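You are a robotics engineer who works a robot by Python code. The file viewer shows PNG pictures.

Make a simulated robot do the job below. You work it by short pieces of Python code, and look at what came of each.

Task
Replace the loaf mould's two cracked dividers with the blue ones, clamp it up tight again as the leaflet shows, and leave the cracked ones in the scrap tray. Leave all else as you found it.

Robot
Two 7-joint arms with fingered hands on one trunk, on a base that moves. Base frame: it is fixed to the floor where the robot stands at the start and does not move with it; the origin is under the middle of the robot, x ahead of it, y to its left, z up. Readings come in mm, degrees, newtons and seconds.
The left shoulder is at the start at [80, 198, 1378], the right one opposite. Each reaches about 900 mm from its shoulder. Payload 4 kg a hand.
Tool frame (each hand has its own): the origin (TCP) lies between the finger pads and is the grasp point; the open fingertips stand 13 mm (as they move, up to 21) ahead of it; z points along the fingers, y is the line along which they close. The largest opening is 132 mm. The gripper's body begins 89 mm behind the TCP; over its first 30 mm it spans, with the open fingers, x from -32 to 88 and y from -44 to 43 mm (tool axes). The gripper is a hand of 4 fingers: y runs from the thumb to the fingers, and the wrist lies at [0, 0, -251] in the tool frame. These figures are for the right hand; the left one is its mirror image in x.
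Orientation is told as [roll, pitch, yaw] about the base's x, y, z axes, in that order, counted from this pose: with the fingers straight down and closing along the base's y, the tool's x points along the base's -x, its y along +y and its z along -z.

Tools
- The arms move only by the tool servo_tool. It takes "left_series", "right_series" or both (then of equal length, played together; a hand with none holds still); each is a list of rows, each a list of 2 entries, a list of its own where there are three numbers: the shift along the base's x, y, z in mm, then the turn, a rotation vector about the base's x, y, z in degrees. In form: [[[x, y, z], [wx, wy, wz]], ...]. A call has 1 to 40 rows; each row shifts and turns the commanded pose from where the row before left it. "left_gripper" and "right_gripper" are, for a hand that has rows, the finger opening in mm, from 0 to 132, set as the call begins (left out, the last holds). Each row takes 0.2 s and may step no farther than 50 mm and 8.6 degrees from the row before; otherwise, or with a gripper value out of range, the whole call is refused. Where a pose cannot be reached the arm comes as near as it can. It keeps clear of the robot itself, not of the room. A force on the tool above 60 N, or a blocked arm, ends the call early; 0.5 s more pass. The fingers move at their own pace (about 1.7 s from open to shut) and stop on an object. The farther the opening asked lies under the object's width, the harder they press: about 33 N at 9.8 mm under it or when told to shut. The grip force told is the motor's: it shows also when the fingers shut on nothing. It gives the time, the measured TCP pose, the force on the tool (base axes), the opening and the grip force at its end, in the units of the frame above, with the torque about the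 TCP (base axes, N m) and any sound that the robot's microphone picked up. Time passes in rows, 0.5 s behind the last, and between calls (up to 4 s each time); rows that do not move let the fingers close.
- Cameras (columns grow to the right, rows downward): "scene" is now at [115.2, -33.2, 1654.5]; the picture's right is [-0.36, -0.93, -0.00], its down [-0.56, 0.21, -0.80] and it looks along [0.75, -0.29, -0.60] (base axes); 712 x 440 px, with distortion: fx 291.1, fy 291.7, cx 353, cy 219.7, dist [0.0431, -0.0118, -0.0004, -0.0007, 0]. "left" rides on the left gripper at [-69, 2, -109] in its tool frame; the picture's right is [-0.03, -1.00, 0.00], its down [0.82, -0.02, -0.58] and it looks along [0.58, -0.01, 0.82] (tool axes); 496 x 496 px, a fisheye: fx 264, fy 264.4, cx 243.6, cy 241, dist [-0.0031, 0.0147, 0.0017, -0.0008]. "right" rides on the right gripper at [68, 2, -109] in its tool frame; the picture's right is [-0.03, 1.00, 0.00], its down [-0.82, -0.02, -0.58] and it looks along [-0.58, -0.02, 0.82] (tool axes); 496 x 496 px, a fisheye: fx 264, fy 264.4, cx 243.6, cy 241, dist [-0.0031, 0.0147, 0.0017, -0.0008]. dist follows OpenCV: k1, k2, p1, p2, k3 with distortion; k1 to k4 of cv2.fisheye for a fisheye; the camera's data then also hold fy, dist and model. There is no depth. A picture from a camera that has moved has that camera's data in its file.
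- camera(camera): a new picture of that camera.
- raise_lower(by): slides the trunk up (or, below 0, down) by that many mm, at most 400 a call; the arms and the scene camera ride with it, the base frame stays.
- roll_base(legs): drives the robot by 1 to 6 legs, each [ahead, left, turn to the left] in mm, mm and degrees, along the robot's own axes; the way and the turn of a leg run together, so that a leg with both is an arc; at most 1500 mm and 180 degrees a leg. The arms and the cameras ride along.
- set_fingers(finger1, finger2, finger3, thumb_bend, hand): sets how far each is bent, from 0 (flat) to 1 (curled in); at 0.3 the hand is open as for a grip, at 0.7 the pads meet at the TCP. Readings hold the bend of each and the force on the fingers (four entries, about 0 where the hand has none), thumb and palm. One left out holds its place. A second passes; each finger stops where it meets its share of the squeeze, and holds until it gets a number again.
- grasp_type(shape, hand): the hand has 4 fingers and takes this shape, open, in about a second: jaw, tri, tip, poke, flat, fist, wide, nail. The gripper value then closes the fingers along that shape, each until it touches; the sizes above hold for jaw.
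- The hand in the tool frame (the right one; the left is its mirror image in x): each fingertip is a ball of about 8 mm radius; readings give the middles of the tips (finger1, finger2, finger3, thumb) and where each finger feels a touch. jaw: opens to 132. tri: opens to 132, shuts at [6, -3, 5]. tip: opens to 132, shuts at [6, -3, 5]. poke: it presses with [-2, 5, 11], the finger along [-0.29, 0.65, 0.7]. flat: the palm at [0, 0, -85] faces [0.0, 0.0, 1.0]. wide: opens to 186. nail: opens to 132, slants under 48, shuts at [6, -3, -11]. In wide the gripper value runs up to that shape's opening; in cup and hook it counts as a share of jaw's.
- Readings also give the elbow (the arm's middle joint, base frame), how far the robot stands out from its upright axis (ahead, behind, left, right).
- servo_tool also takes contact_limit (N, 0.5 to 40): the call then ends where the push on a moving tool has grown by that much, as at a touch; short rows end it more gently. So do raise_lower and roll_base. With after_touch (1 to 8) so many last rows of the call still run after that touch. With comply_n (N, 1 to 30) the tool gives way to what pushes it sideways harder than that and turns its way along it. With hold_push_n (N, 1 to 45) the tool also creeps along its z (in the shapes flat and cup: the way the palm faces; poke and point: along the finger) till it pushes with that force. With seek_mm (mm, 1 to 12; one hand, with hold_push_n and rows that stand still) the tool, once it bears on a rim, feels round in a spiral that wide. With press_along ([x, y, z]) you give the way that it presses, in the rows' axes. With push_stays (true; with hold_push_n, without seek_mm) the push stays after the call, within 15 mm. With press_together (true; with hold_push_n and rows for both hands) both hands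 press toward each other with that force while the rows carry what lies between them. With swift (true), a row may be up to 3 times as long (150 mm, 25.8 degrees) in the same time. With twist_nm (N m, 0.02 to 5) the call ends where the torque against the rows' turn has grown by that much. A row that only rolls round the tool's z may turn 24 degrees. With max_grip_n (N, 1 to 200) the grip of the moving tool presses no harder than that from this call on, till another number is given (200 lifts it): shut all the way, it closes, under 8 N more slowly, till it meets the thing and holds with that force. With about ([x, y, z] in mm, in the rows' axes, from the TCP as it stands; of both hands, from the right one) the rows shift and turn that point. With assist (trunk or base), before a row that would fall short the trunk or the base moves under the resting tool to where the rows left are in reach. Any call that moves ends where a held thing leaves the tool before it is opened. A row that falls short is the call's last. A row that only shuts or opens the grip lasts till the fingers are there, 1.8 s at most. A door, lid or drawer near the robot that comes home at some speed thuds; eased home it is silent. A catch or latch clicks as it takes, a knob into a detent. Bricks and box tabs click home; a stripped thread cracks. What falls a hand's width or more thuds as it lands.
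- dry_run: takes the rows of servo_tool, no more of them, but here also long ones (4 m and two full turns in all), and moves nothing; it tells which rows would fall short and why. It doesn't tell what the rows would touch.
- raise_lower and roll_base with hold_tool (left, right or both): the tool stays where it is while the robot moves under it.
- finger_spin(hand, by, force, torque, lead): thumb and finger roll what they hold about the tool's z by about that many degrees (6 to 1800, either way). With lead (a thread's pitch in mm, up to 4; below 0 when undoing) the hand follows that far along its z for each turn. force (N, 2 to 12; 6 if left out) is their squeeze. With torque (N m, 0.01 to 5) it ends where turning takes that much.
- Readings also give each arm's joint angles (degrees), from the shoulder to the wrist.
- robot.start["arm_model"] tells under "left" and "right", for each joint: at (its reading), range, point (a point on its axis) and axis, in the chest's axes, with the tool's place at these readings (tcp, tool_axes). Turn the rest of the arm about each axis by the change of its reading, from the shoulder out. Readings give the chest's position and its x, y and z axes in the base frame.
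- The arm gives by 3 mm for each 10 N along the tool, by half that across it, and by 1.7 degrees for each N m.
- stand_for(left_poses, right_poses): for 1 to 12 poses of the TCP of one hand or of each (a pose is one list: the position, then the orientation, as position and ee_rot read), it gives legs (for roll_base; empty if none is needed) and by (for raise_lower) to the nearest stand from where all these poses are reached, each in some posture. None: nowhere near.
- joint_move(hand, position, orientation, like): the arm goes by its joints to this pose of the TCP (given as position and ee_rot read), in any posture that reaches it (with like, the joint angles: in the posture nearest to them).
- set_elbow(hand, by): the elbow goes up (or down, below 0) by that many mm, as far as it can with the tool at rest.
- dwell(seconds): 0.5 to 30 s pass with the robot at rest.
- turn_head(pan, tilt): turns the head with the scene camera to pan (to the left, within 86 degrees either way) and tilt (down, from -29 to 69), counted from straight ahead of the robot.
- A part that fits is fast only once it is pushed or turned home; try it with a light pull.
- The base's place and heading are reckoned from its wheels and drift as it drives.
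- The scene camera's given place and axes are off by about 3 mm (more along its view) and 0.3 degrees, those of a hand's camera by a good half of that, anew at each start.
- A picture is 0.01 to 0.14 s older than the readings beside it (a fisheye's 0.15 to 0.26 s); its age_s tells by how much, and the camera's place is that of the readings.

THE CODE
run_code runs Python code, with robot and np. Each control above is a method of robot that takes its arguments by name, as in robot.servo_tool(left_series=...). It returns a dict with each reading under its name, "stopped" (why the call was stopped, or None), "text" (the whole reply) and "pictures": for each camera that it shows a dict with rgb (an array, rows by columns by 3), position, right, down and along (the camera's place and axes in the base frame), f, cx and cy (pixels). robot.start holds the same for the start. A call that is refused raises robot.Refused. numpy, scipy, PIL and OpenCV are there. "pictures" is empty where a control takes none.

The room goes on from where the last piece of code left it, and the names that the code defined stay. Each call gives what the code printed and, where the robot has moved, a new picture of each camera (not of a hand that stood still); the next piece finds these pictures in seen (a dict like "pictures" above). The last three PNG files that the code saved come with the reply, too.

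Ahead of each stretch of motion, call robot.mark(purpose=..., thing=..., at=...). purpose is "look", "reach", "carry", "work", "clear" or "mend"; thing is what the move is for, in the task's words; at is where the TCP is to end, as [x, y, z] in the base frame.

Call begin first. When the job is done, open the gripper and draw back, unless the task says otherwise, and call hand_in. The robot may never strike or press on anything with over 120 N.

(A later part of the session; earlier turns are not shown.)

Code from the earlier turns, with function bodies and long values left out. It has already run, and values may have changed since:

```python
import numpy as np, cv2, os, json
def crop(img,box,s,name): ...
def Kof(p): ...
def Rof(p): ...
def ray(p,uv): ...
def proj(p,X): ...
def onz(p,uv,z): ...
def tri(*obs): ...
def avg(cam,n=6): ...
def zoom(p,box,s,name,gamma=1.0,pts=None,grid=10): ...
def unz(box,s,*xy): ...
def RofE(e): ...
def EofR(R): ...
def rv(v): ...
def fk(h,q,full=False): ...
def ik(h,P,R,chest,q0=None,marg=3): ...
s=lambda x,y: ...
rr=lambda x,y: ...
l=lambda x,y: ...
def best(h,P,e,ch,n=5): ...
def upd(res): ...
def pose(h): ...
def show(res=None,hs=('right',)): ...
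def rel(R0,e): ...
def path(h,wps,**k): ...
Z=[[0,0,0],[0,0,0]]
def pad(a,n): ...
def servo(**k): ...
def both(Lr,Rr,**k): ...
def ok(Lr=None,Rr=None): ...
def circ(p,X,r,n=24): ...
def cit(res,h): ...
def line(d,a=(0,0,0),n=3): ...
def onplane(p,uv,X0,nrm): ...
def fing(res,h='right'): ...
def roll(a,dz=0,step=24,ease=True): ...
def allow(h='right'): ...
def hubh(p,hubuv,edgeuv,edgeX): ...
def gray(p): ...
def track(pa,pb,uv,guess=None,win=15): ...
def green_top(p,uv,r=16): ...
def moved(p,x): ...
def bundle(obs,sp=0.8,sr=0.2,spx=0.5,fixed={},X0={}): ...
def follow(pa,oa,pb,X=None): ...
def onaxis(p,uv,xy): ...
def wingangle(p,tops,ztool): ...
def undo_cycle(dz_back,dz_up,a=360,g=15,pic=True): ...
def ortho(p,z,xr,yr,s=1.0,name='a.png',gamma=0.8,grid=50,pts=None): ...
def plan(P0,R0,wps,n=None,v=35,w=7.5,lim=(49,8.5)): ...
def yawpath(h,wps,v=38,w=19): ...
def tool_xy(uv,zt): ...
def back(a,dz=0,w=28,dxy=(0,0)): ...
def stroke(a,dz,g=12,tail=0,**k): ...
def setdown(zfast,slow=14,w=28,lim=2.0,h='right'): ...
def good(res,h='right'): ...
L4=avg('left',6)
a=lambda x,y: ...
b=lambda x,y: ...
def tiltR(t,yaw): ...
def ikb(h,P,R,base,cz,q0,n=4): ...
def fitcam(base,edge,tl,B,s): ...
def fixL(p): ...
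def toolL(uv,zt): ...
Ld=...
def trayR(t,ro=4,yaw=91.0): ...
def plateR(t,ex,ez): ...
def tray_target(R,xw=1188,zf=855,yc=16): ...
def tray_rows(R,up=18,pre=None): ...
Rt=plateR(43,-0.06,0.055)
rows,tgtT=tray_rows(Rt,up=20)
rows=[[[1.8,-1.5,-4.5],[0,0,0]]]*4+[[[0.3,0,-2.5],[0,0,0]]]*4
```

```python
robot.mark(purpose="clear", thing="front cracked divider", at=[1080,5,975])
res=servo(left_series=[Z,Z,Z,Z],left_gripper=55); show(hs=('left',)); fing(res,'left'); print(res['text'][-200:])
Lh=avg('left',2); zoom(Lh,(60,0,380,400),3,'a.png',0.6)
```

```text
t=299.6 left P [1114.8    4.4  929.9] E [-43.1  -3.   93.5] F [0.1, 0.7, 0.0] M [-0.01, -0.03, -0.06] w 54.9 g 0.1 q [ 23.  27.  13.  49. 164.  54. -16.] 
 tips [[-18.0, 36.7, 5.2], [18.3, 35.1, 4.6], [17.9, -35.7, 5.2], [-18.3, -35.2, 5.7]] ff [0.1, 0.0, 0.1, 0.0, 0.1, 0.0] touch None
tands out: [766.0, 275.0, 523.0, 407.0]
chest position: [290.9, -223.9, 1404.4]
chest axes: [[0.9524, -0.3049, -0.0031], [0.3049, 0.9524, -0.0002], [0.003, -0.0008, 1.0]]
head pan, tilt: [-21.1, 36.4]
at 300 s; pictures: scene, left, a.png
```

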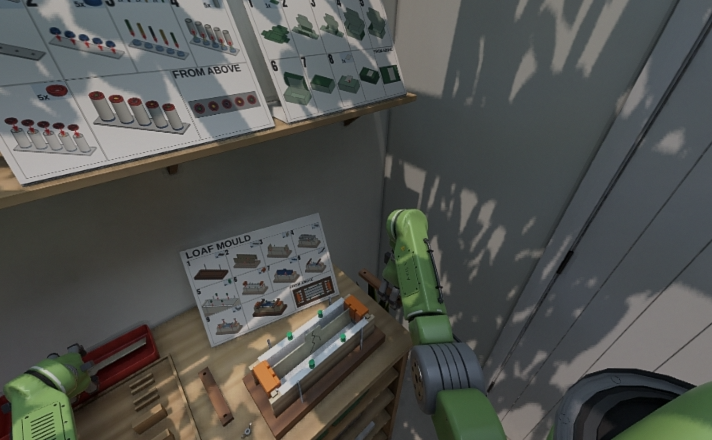

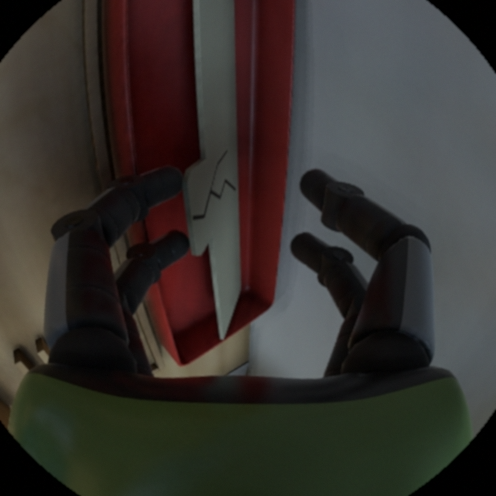

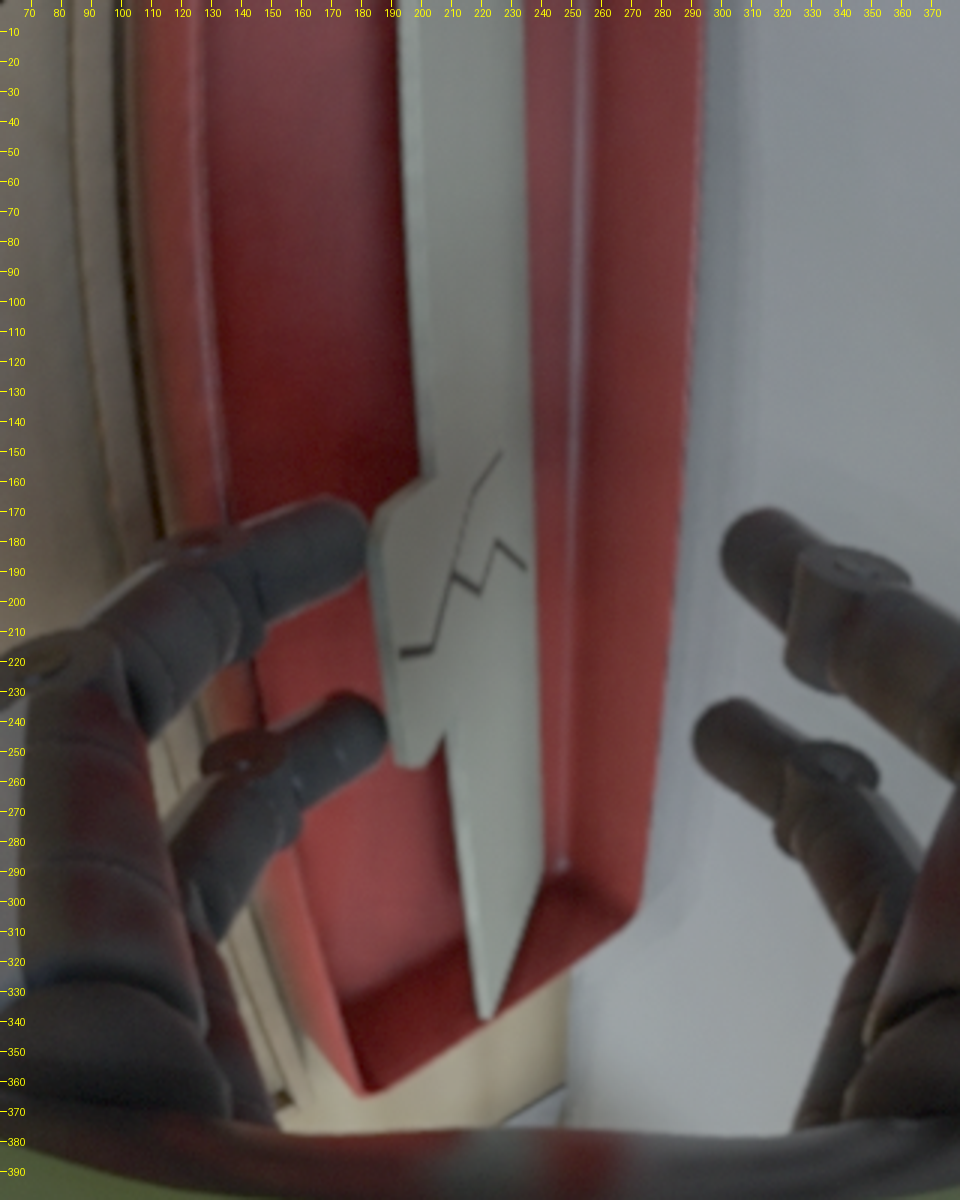

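```python
P,R=pose('left'); d=-R[:,2]*30
res=servo(left_series=line(d,n=3)); show(hs=('left',)); print([l for l in res['text'].split('\n') if 'sound' in l or 'heard' in l or 'thud' in l])
Lh=avg('left',2); zoom(Lh,(60,0,380,400),3,'a.png',0.6)
```

```text
t=300.7 left P [1094.4    1.4  951.4] E [-43.1  -3.   93.5] F [-1.0, 0.6, -0.5] M [-0.01, 0.0, 0.01] w 55.1 g 0.1 q [ 23.  20.  19.  57. 162.  62. -19.] 
[]
at 301 s; pictures: scene, left, a.png
```

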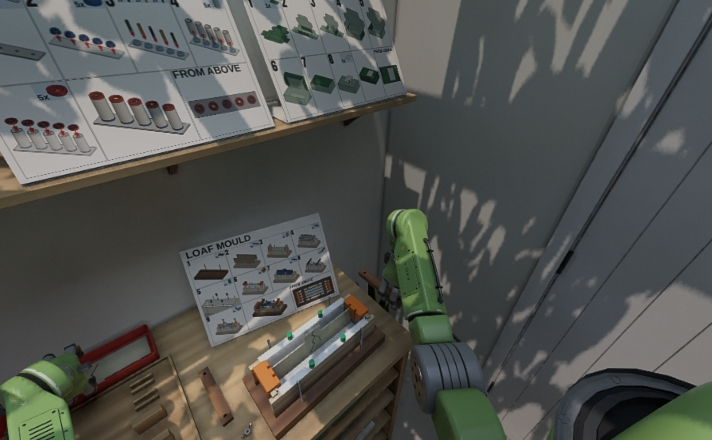

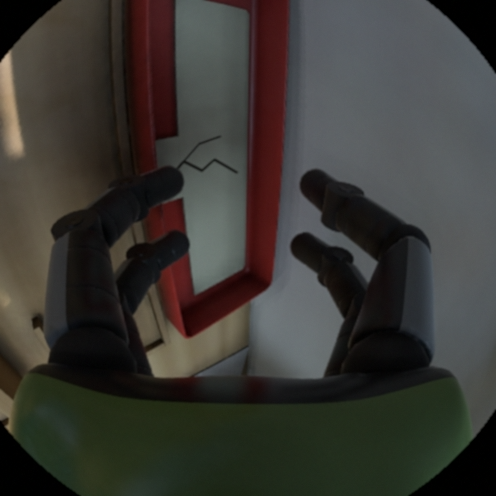

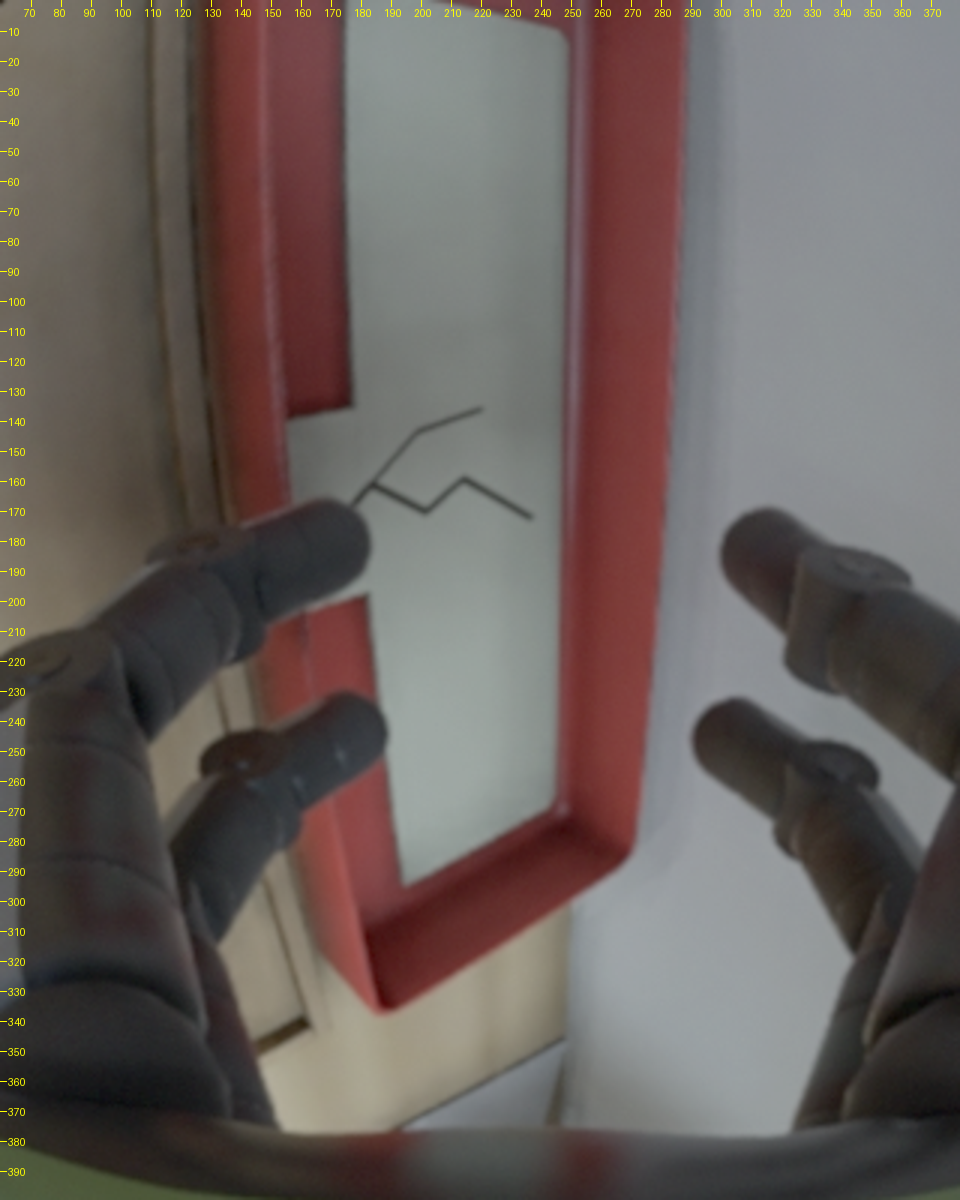

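```python
robot.mark(purpose="reach", thing="rear cracked divider", at=[805,-489.4,987])
P0,R0=pose('left'); full=rel(R0,RofE((0,0,93.4)))
Lr=plan(P0,R0,[((1020,-110,1030),0.4*full),((880,-350,1045),0.9*full),((805,-489.4,1016),full)],v=40,w=5)
if ok(Lr=Lr):
    res=servo(left_series=Lr+[Z,Z],left_gripper=14); show(hs=('left',))
    Li=avg('left',3); zoom(Li,(170,0,310,360),3.2,'a.png',0.7); zoom(Li,(190,270,290,350),10,'b.png',0.7,grid=5)
```

```text
t=305.4 left P [ 805.2 -489.3 1016. ] E [ 0.  -0.1 93.4] F [0.7, -0.2, 0.3] M [-0.01, 0.0, -0.04] w 14.1 g 0.1 q [-31.  38.  24.  44. 131. 133.   3.]
at 305 s; pictures: scene, left, a.png, b.png
```

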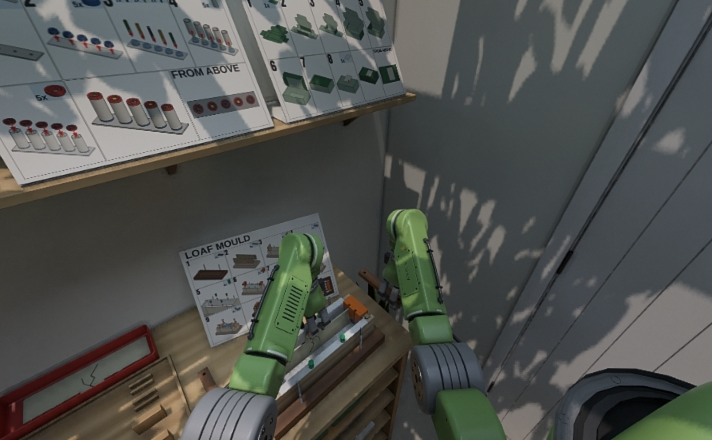

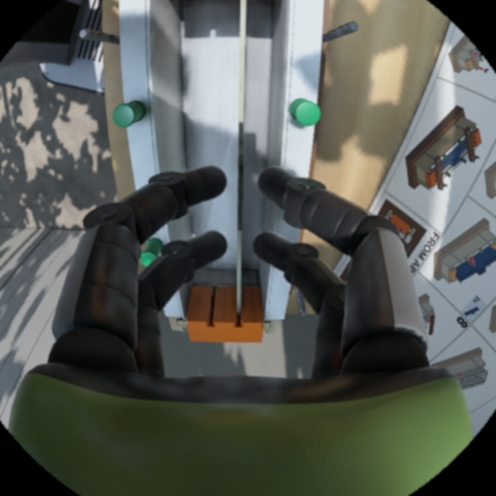

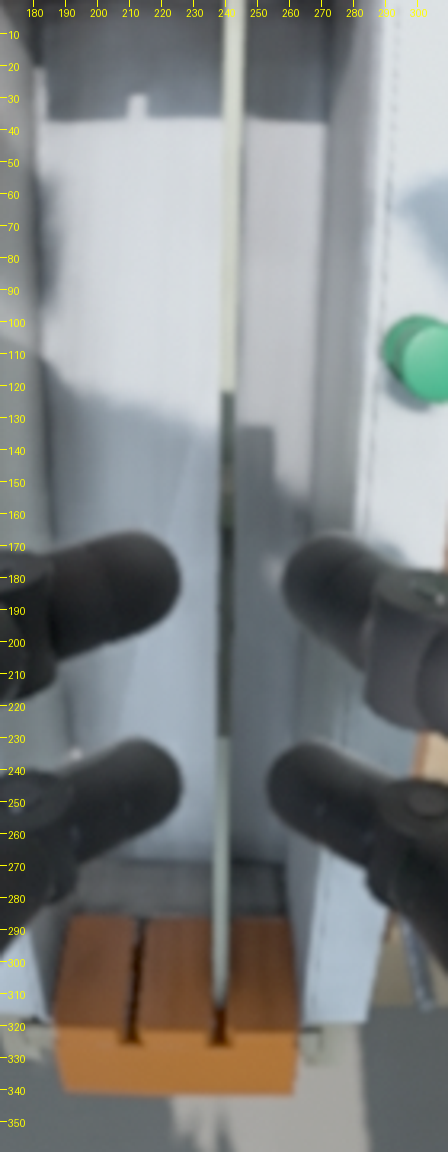

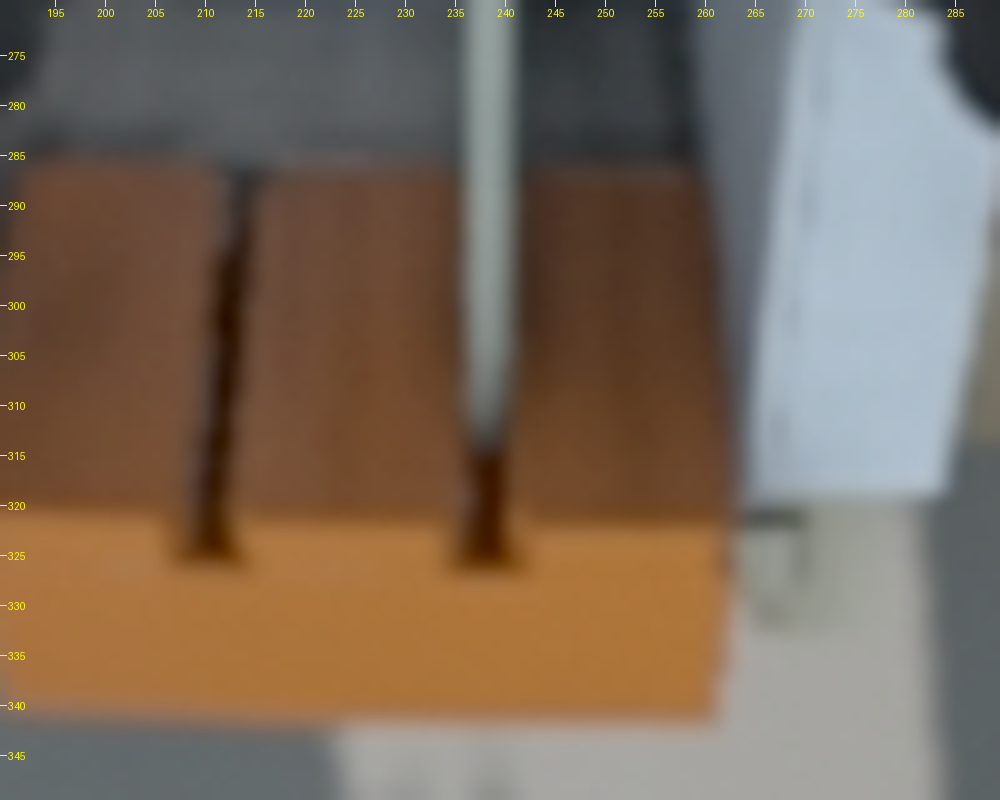

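```python
print(toolL([(242.5,2),(240.5,120),(238.6,275),(238.2,314)],52))
res=servo(left_series=[[[-0.3,0,-10],[0,0,0]],[[-0.2,0,-10],[0,0,0]]]); 
dz=987-pose('left')[0][2]
res=servo(left_series=[[[0,0,dz/2],[0,0,0]]]*2,contact_limit=4); show(hs=('left',))
res=servo(left_series=[Z,Z],left_gripper=0,max_grip_n=25); show(hs=('left',)); fing(res,'left')
Lj=avg('left',3); SEAT_R=(pose('left'),Lj)
if min(np.array(res['left_finger forces'])[[0,1,2,4]])>3:
    robot.mark(purpose="carry", thing="rear cracked divider", at=[1113,7,934])
    res=servo(left_series=[[[0,0,5],[0,0,0]]]*3,contact_limit=8); show(hs=('left',))
    if not res['stopped']:
        res=servo(left_series=line((0,0,85),n=7)+[Z]); show(hs=('left',)); fing(res,'left')
        Lk=avg('left',4); zoom(Lk,(170,0,310,360),3.2,'a.png',0.7); zoom(Lk,(195,235,290,350),9,'b.png',0.7,grid=5); LIFT_Rr=(pose('left'),Lk)
```

```text
[[-110.38    1.72   52.  ]
 [ -38.87    1.25   52.  ]
 [  82.72    0.62   52.  ]
 [ 133.58    0.45   52.  ]]
t=306.9 left P [ 804.3 -489.5  987. ] E [ 0.  -0.1 93.4] F [-0.7, 0.1, 0.1] M [0.0, 0.01, -0.02] w 14.1 g 0.0 q [-31.  38.  20.  44. 135. 127.   7.] 
t=308.2 left P [ 804.4 -489.5  986.5] E [ 0.  -0.1 93.4] F [1.4, 0.3, 0.0] M [0.0, 0.02, 0.0] w 0.0 g 25.4 q [-31.  38.  20.  44. 135. 127.   7.] 
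 tips [[-17.9, 6.4, 4.3], [18.1, 7.3, 4.4], [18.1, -6.1, 4.9], [-17.8, -5.2, 4.6]] ff [22.5, 23.1, 22.5, 0.0, 23.3, 0.1] touch [[-17.5, 3.2, 4.1], [17.8, 2.1, 5.0], [17.8, -1.3, 4.9], [-18.0, -0.6, 3.7]]
t=309.2 left P [ 804.3 -488.9 1002.4] E [ 0.  -0.1 93.4] F [-0.2, -0.1, -1.0] M [0.02, -0.01, -0.03] w 0.0 g 24.7 q [-31.  38.  22.  44. 133. 130.   5.] 
t=311.0 left P [ 804.6 -488.2 1086.1] E [ 0.   0.  93.4] F [0.4, -0.3, -1.1] M [0.02, -0.03, 0.02] w 0.0 g 24.9 q [-31.  38.  35.  39. 120. 147.  -8.] 
 tips [[-17.9, 6.4, 4.3], [18.1, 7.3, 4.4], [18.1, -6.1, 4.9], [-17.8, -5.2, 4.6]] ff [22.8, 23.0, 22.7, 0.1, 23.2, 0.0] touch [[-17.9, 3.1, 4.4], [17.3, 2.5, 5.1], [18.0, -0.4, 4.3], [-18.1, -0.3, 3.6]]
at 311 s; pictures: scene, left, a.png, b.png
```

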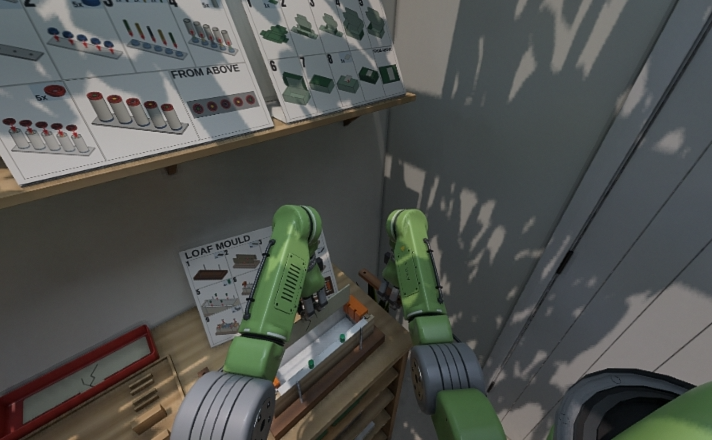

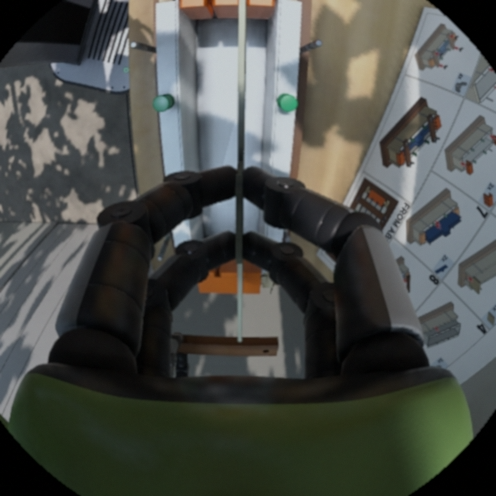

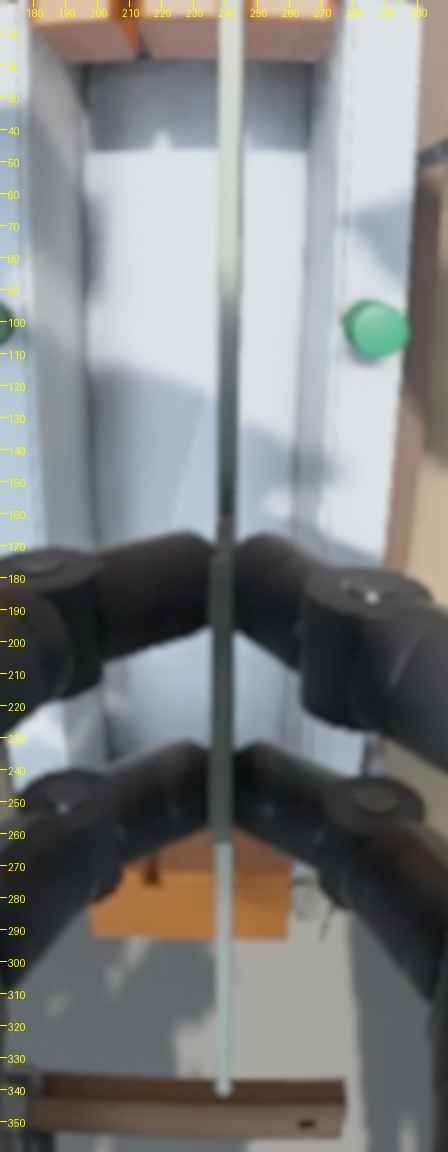

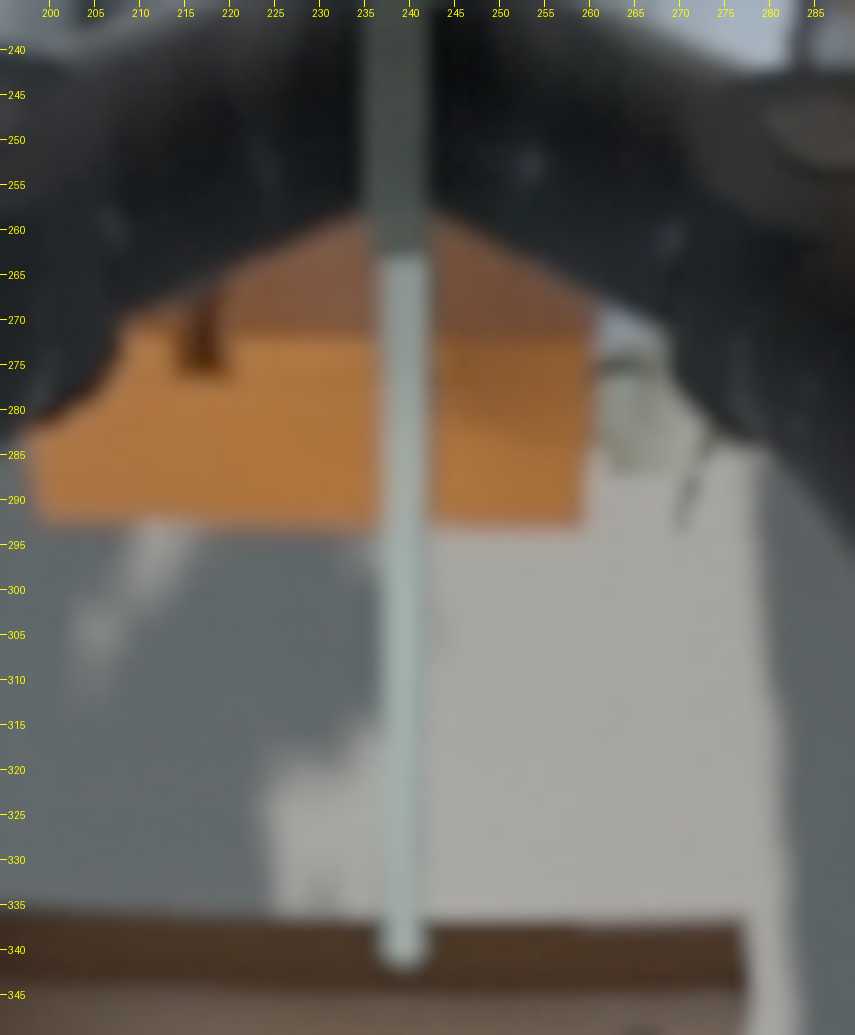

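```python
P0,R0=pose('left'); full=rel(R0,Rt); tg=np.array([1116.5,5,931.5])
rows=plan(P0,R0,[((P0[0]+15,-465,1103),0*full),((910,-330,1102),0.15*full),((1005,-125,1066),0.55*full),(tg+np.array([-24,-2,55]),0.92*full),(tg+np.array([-4,0,14]),full)],v=38,w=5)
if ok(Lr=rows):
    res=servo(left_series=rows); show(hs=('left',))
    d=tg-pose('left')[0]; rows=[[[float(x) for x in d/4],[0,0,0]]]*4
    if ok(Lr=rows):
        res=servo(left_series=rows,contact_limit=2.0); show(hs=('left',)); fing(res,'left')
        Lg=avg('left',2); zoom(Lg,(120,0,380,400),3,'a.png',0.6)
```

```text
t=315.9 left P [1113.3    4.7  945.1] E [-42.7  -3.   93.5] F [-0.3, -0.8, -0.5] M [-0.02, 0.02, -0.01] w 0.0 g 24.5 q [ 23.  26.  16.  51. 163.  58. -18.] 
t=317.1 left P [1116.1    6.   931.1] E [-42.7  -3.   93.5] F [-0.2, -0.3, -0.4] M [-0.01, -0.01, 0.01] w 0.0 g 25.3 q [ 23.  28.  13.  49. 164.  55. -17.] 
 tips [[-17.9, 6.4, 4.3], [18.3, 6.3, 4.9], [18.1, -6.1, 4.9], [-17.8, -5.2, 4.6]] ff [22.3, 23.5, 23.4, 0.0, 22.0, 0.0] touch [[-19.5, 3.1, 4.0], [18.1, 2.2, 4.5], [18.8, -1.8, 5.7], [-17.5, -1.3, 4.5]]
at 317 s; pictures: scene, left, a.png
```

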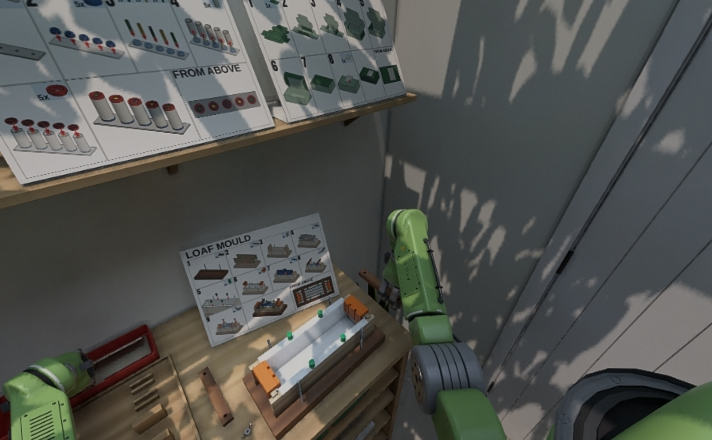

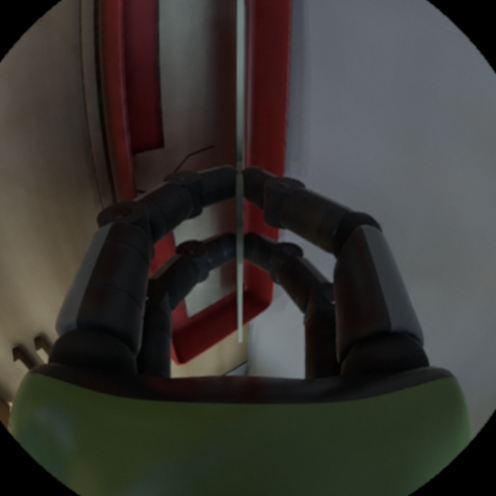

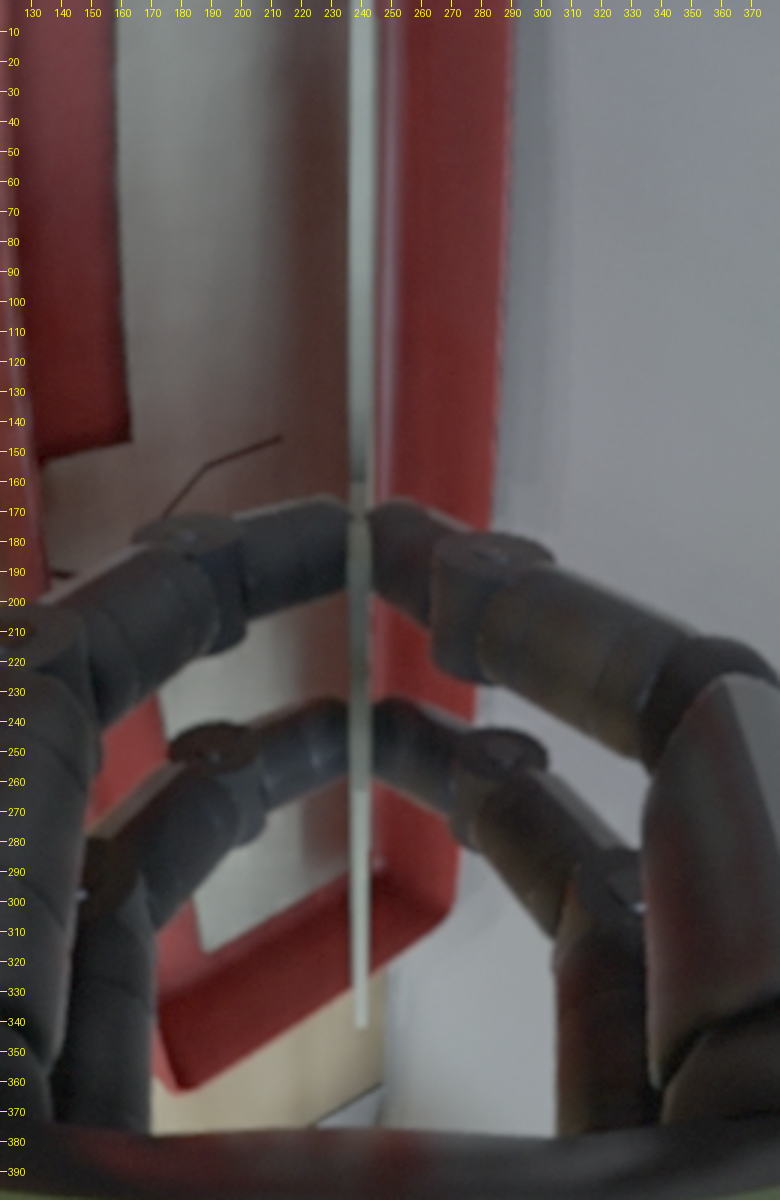

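```python
robot.mark(purpose="clear", thing="rear cracked divider", at=[1090,3,958])
P,R=pose('left'); d=-R[:,2]*35
res=servo(left_series=[Z]*5+line(d,n=4),left_gripper=62); show(hs=('left',)); print([l for l in res['text'].split('\n') if 'sound' in l or 'heard' in l or 'thud' in l])
Lh=avg('left',2); zoom(Lh,(60,0,380,400),3,'a.png',0.6)
Lf4=fixL(L4)
print('front tab',toolL([(0,0)],1)*0, onz(Lf4,[(190,29),(191.7,75.5)],954), 'rear tab',onz(Lf4,[(238.2,26),(238,73)],954),'ends',onz(Lf4,[(204.5,181),(241,180.5)],930))
```

```text
t=320.6 left P [1091.5    1.   958.1] E [-42.9  -3.   93.5] F [0.2, 0.6, -0.1] M [-0.02, 0.04, 0.01] w 62.1 g 0.2 q [ 22.  19.  20.  58. 161.  64. -19.] 
[]
front tab [[-0.  0.  0.]] [[771.94 168.81 954.  ]
 [773.05 126.74 954.  ]] rear tab [[811.75 170.28 954.  ]
 [812.43 128.17 954.  ]] ends [[778.    15.9  930.  ]
 [817.08  16.8  930.  ]]
at 321 s; pictures: scene, left, a.png
```

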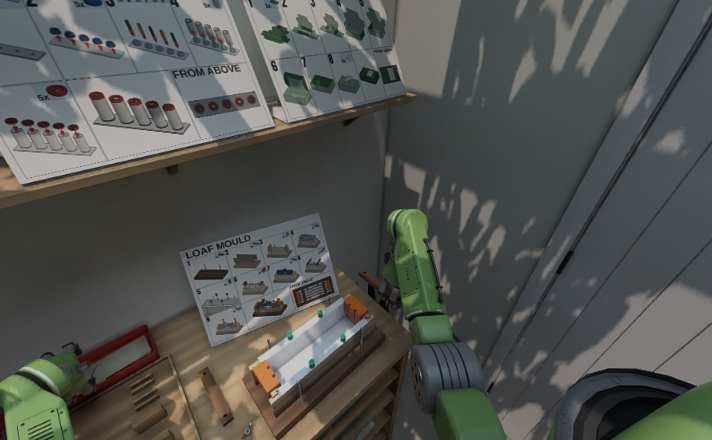

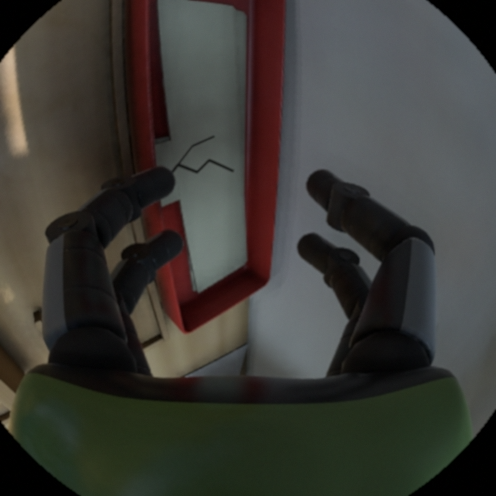

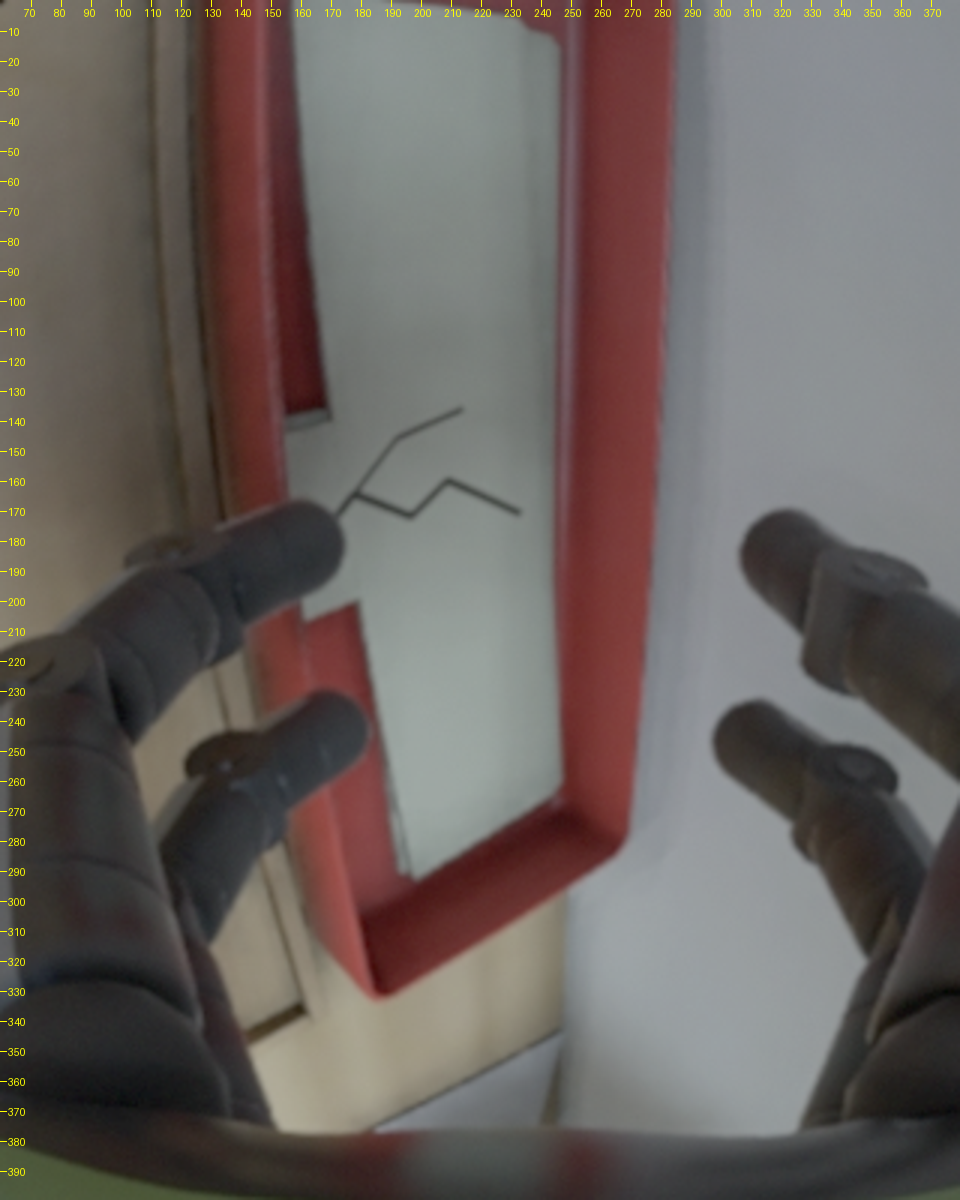

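```python
robot.mark(purpose="reach", thing="first blue divider", at=[812,149,951])
Rblue=rv((0,-2.5,0))@RofE((0,0,91.9))
P0,R0=pose('left'); full=rel(R0,Rblue)
Lr=plan(P0,R0,[((990,50,1000),0.4*full),((860,135,1000),0.9*full),((810.5,149,982),full)],v=36,w=5)
if ok(Lr=Lr):
    res=servo(left_series=Lr+[Z,Z],left_gripper=14); show(hs=('left',))
    Lm=avg('left',4); zoom(Lm,(150,0,310,360),3.2,'a.png',0.7); zoom(Lm,(195,235,290,350),9,'b.png',0.7,grid=5)
```

```text
t=323.6 left P [811.4 150.8 980.9] E [-2.8  0.  92.1] F [0.4, -0.5, 0.8] M [-0.01, 0.01, 0.0] w 14.8 g 0.1 q [ 47.  -7.  56.  62. 128. 140. -81.]
at 324 s; pictures: scene, left, a.png, b.png
```

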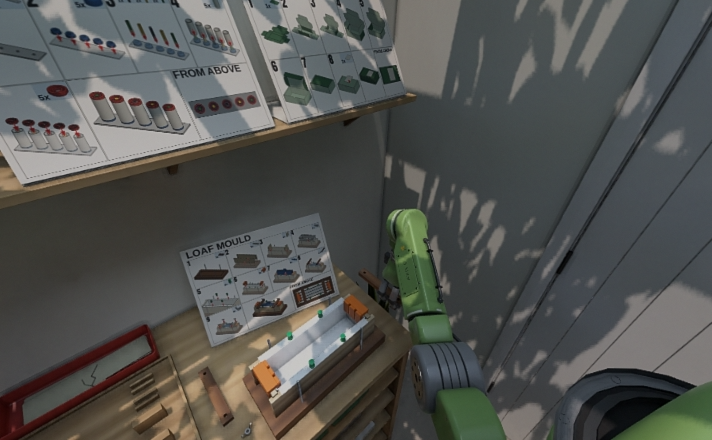

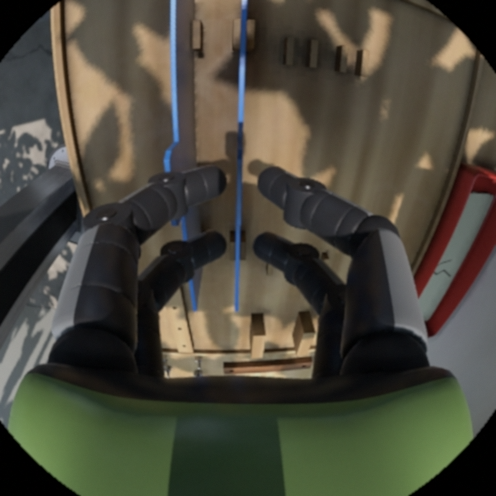

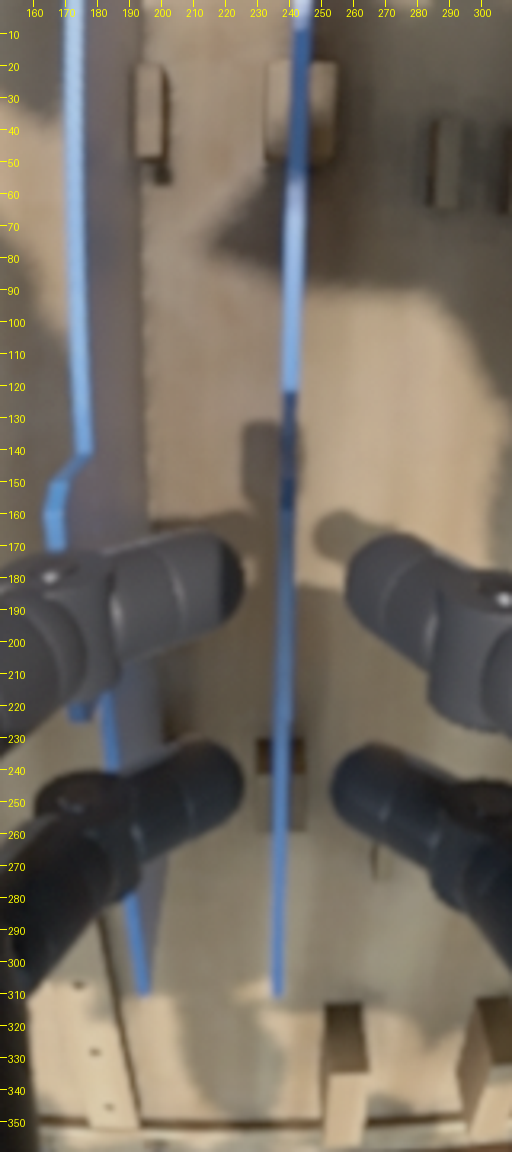

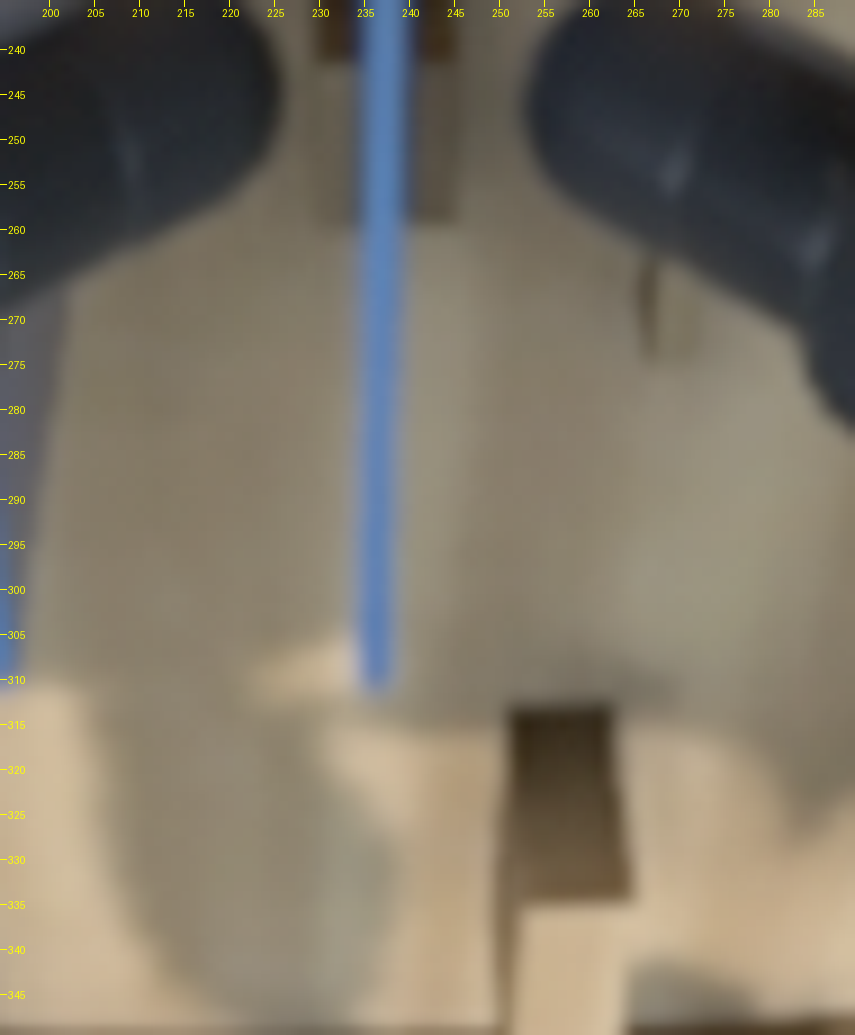

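```python
def vline(p,v0,v1,u0,u1):
    g=p['rgb'][v0:v1,u0:u1].astype(float).mean(1); return g
def edge_v(p,v0,v1,u,half=1,ch=None):
    g=p['rgb'][v0:v1,int(round(u))-half:int(round(u))+half+1].astype(float).mean(1)
    d=np.linalg.norm(np.diff(g,axis=0),axis=1); i=np.argmax(d); lo=max(i-2,0); w=d[lo:i+3]**2
    return v0+0.5+(np.arange(lo,lo+len(w))*w).sum()/w.sum()
for nm,p,us in (('Li',Li,[(308,320,238.2),(224,236,239.2),(115,128,240.5)]),('Lm',Lm,[(305,317,236.2),(219,231,237.8),(115,128,240.2)]),('Lk',Lk,[(336,347,239.2),(257,268,239.2),(154,166,240)]),('Ld',Ld,[(335,346,239.6),(253,265,240),(150,166,241)])):
    print(nm,[round(edge_v(p,*u),1) for u in us])
zoom(Lm,(215,100,265,250),7,'a.png',0.7); zoom(Li,(215,100,265,250),7,'b.png',0.7); zoom(Lk,(215,100,265,270),7,'c.png',0.5)
print(toolL([(244,2),(240.2,121),(237,250),(236.2,310)],54))
```

```text
Li [np.float64(311.8), np.float64(230.0), np.float64(121.9)]
Lm [np.float64(315.1), np.float64(223.8), np.float64(121.7)]
Lk [np.float64(341.5), np.float64(263.3), np.float64(160.4)]
Ld [np.float64(340.1), np.float64(259.2), np.float64(159.8)]
[[-110.98    0.91   54.  ]
 [ -37.92    1.42   54.  ]
 [  58.52    2.16   54.  ]
 [ 130.02    2.39   54.  ]]
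at 324 s; pictures: a.png, b.png, c.png
```

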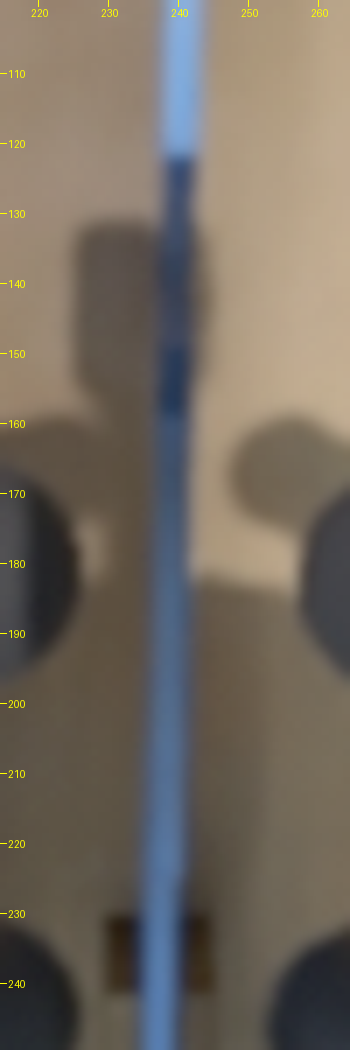

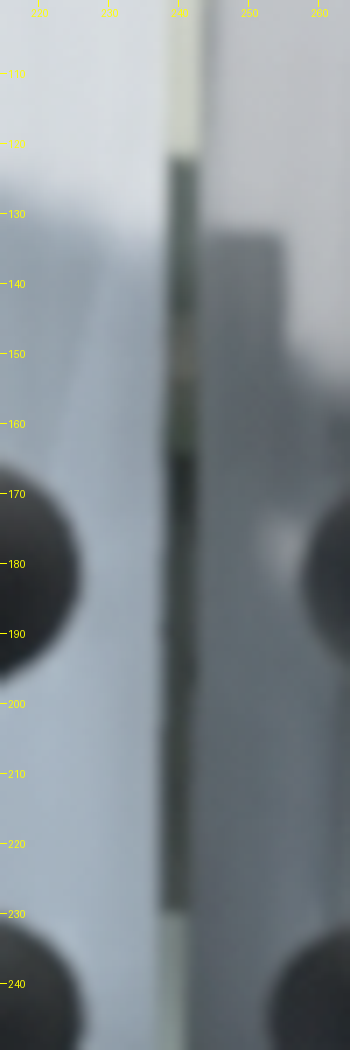

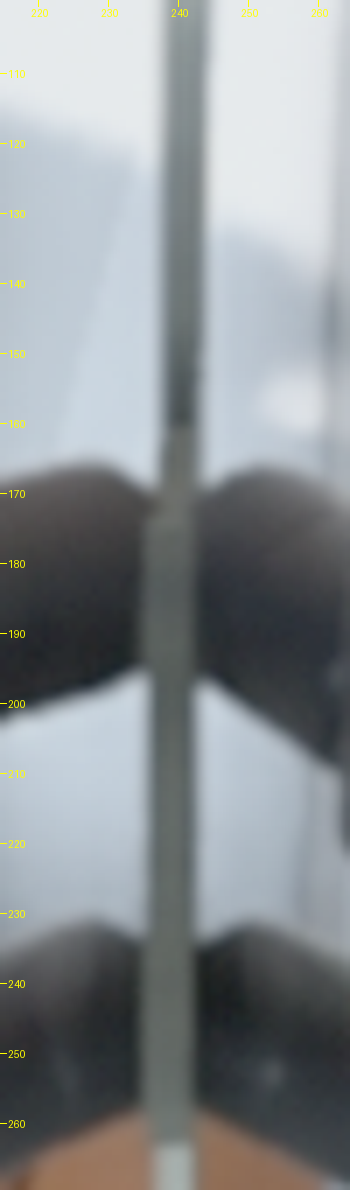

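```python
P,R=pose('left'); d=R@np.array([-2.7,1.0,30.0])
res=servo(left_series=line(d,(0,0,-0.4),n=4)+[Z]); show(hs=('left',))
Ln=avg('left',2); zoom(Ln,(195,130,290,350),5,'a.png',0.7)
print([round(edge_v(Ln,*u),1) for u in [(333,347,238),(255,270,239)]])
res=servo(left_series=[Z,Z],left_gripper=0,max_grip_n=25); show(hs=('left',)); fing(res,'left')
Lo=avg('left',3); zoom(Lo,(195,130,290,350),5,'b.png',0.7)
```

```text
t=324.8 left P [811.7 152.  951.4] E [-2.6 -0.1 91.4] F [-0.2, 0.6, 0.1] M [0.0, 0.01, -0.02] w 14.8 g 0.1 q [ 47.  -5.  51.  62. 132. 134. -77.] 
[np.float64(336.9), np.float64(256.9)]
t=326.3 left P [811.5 151.8 951. ] E [-2.4  0.  91.4] F [0.1, -0.2, 0.0] M [0.0, 0.01, -0.04] w 0.1 g 24.9 q [ 47.  -5.  51.  62. 132. 134. -77.] 
 tips [[-17.6, 7.2, 4.1], [18.0, 6.1, 4.7], [17.9, -6.1, 4.5], [-17.7, -6.1, 3.5]] ff [22.7, 22.9, 22.3, 0.0, 23.2, 0.1] touch [[-18.0, 1.7, 4.3], [18.6, 2.3, 5.0], [18.6, -0.2, 4.3], [-18.3, -1.0, 3.5]]
at 326 s; pictures: scene, left, a.png, b.png
```

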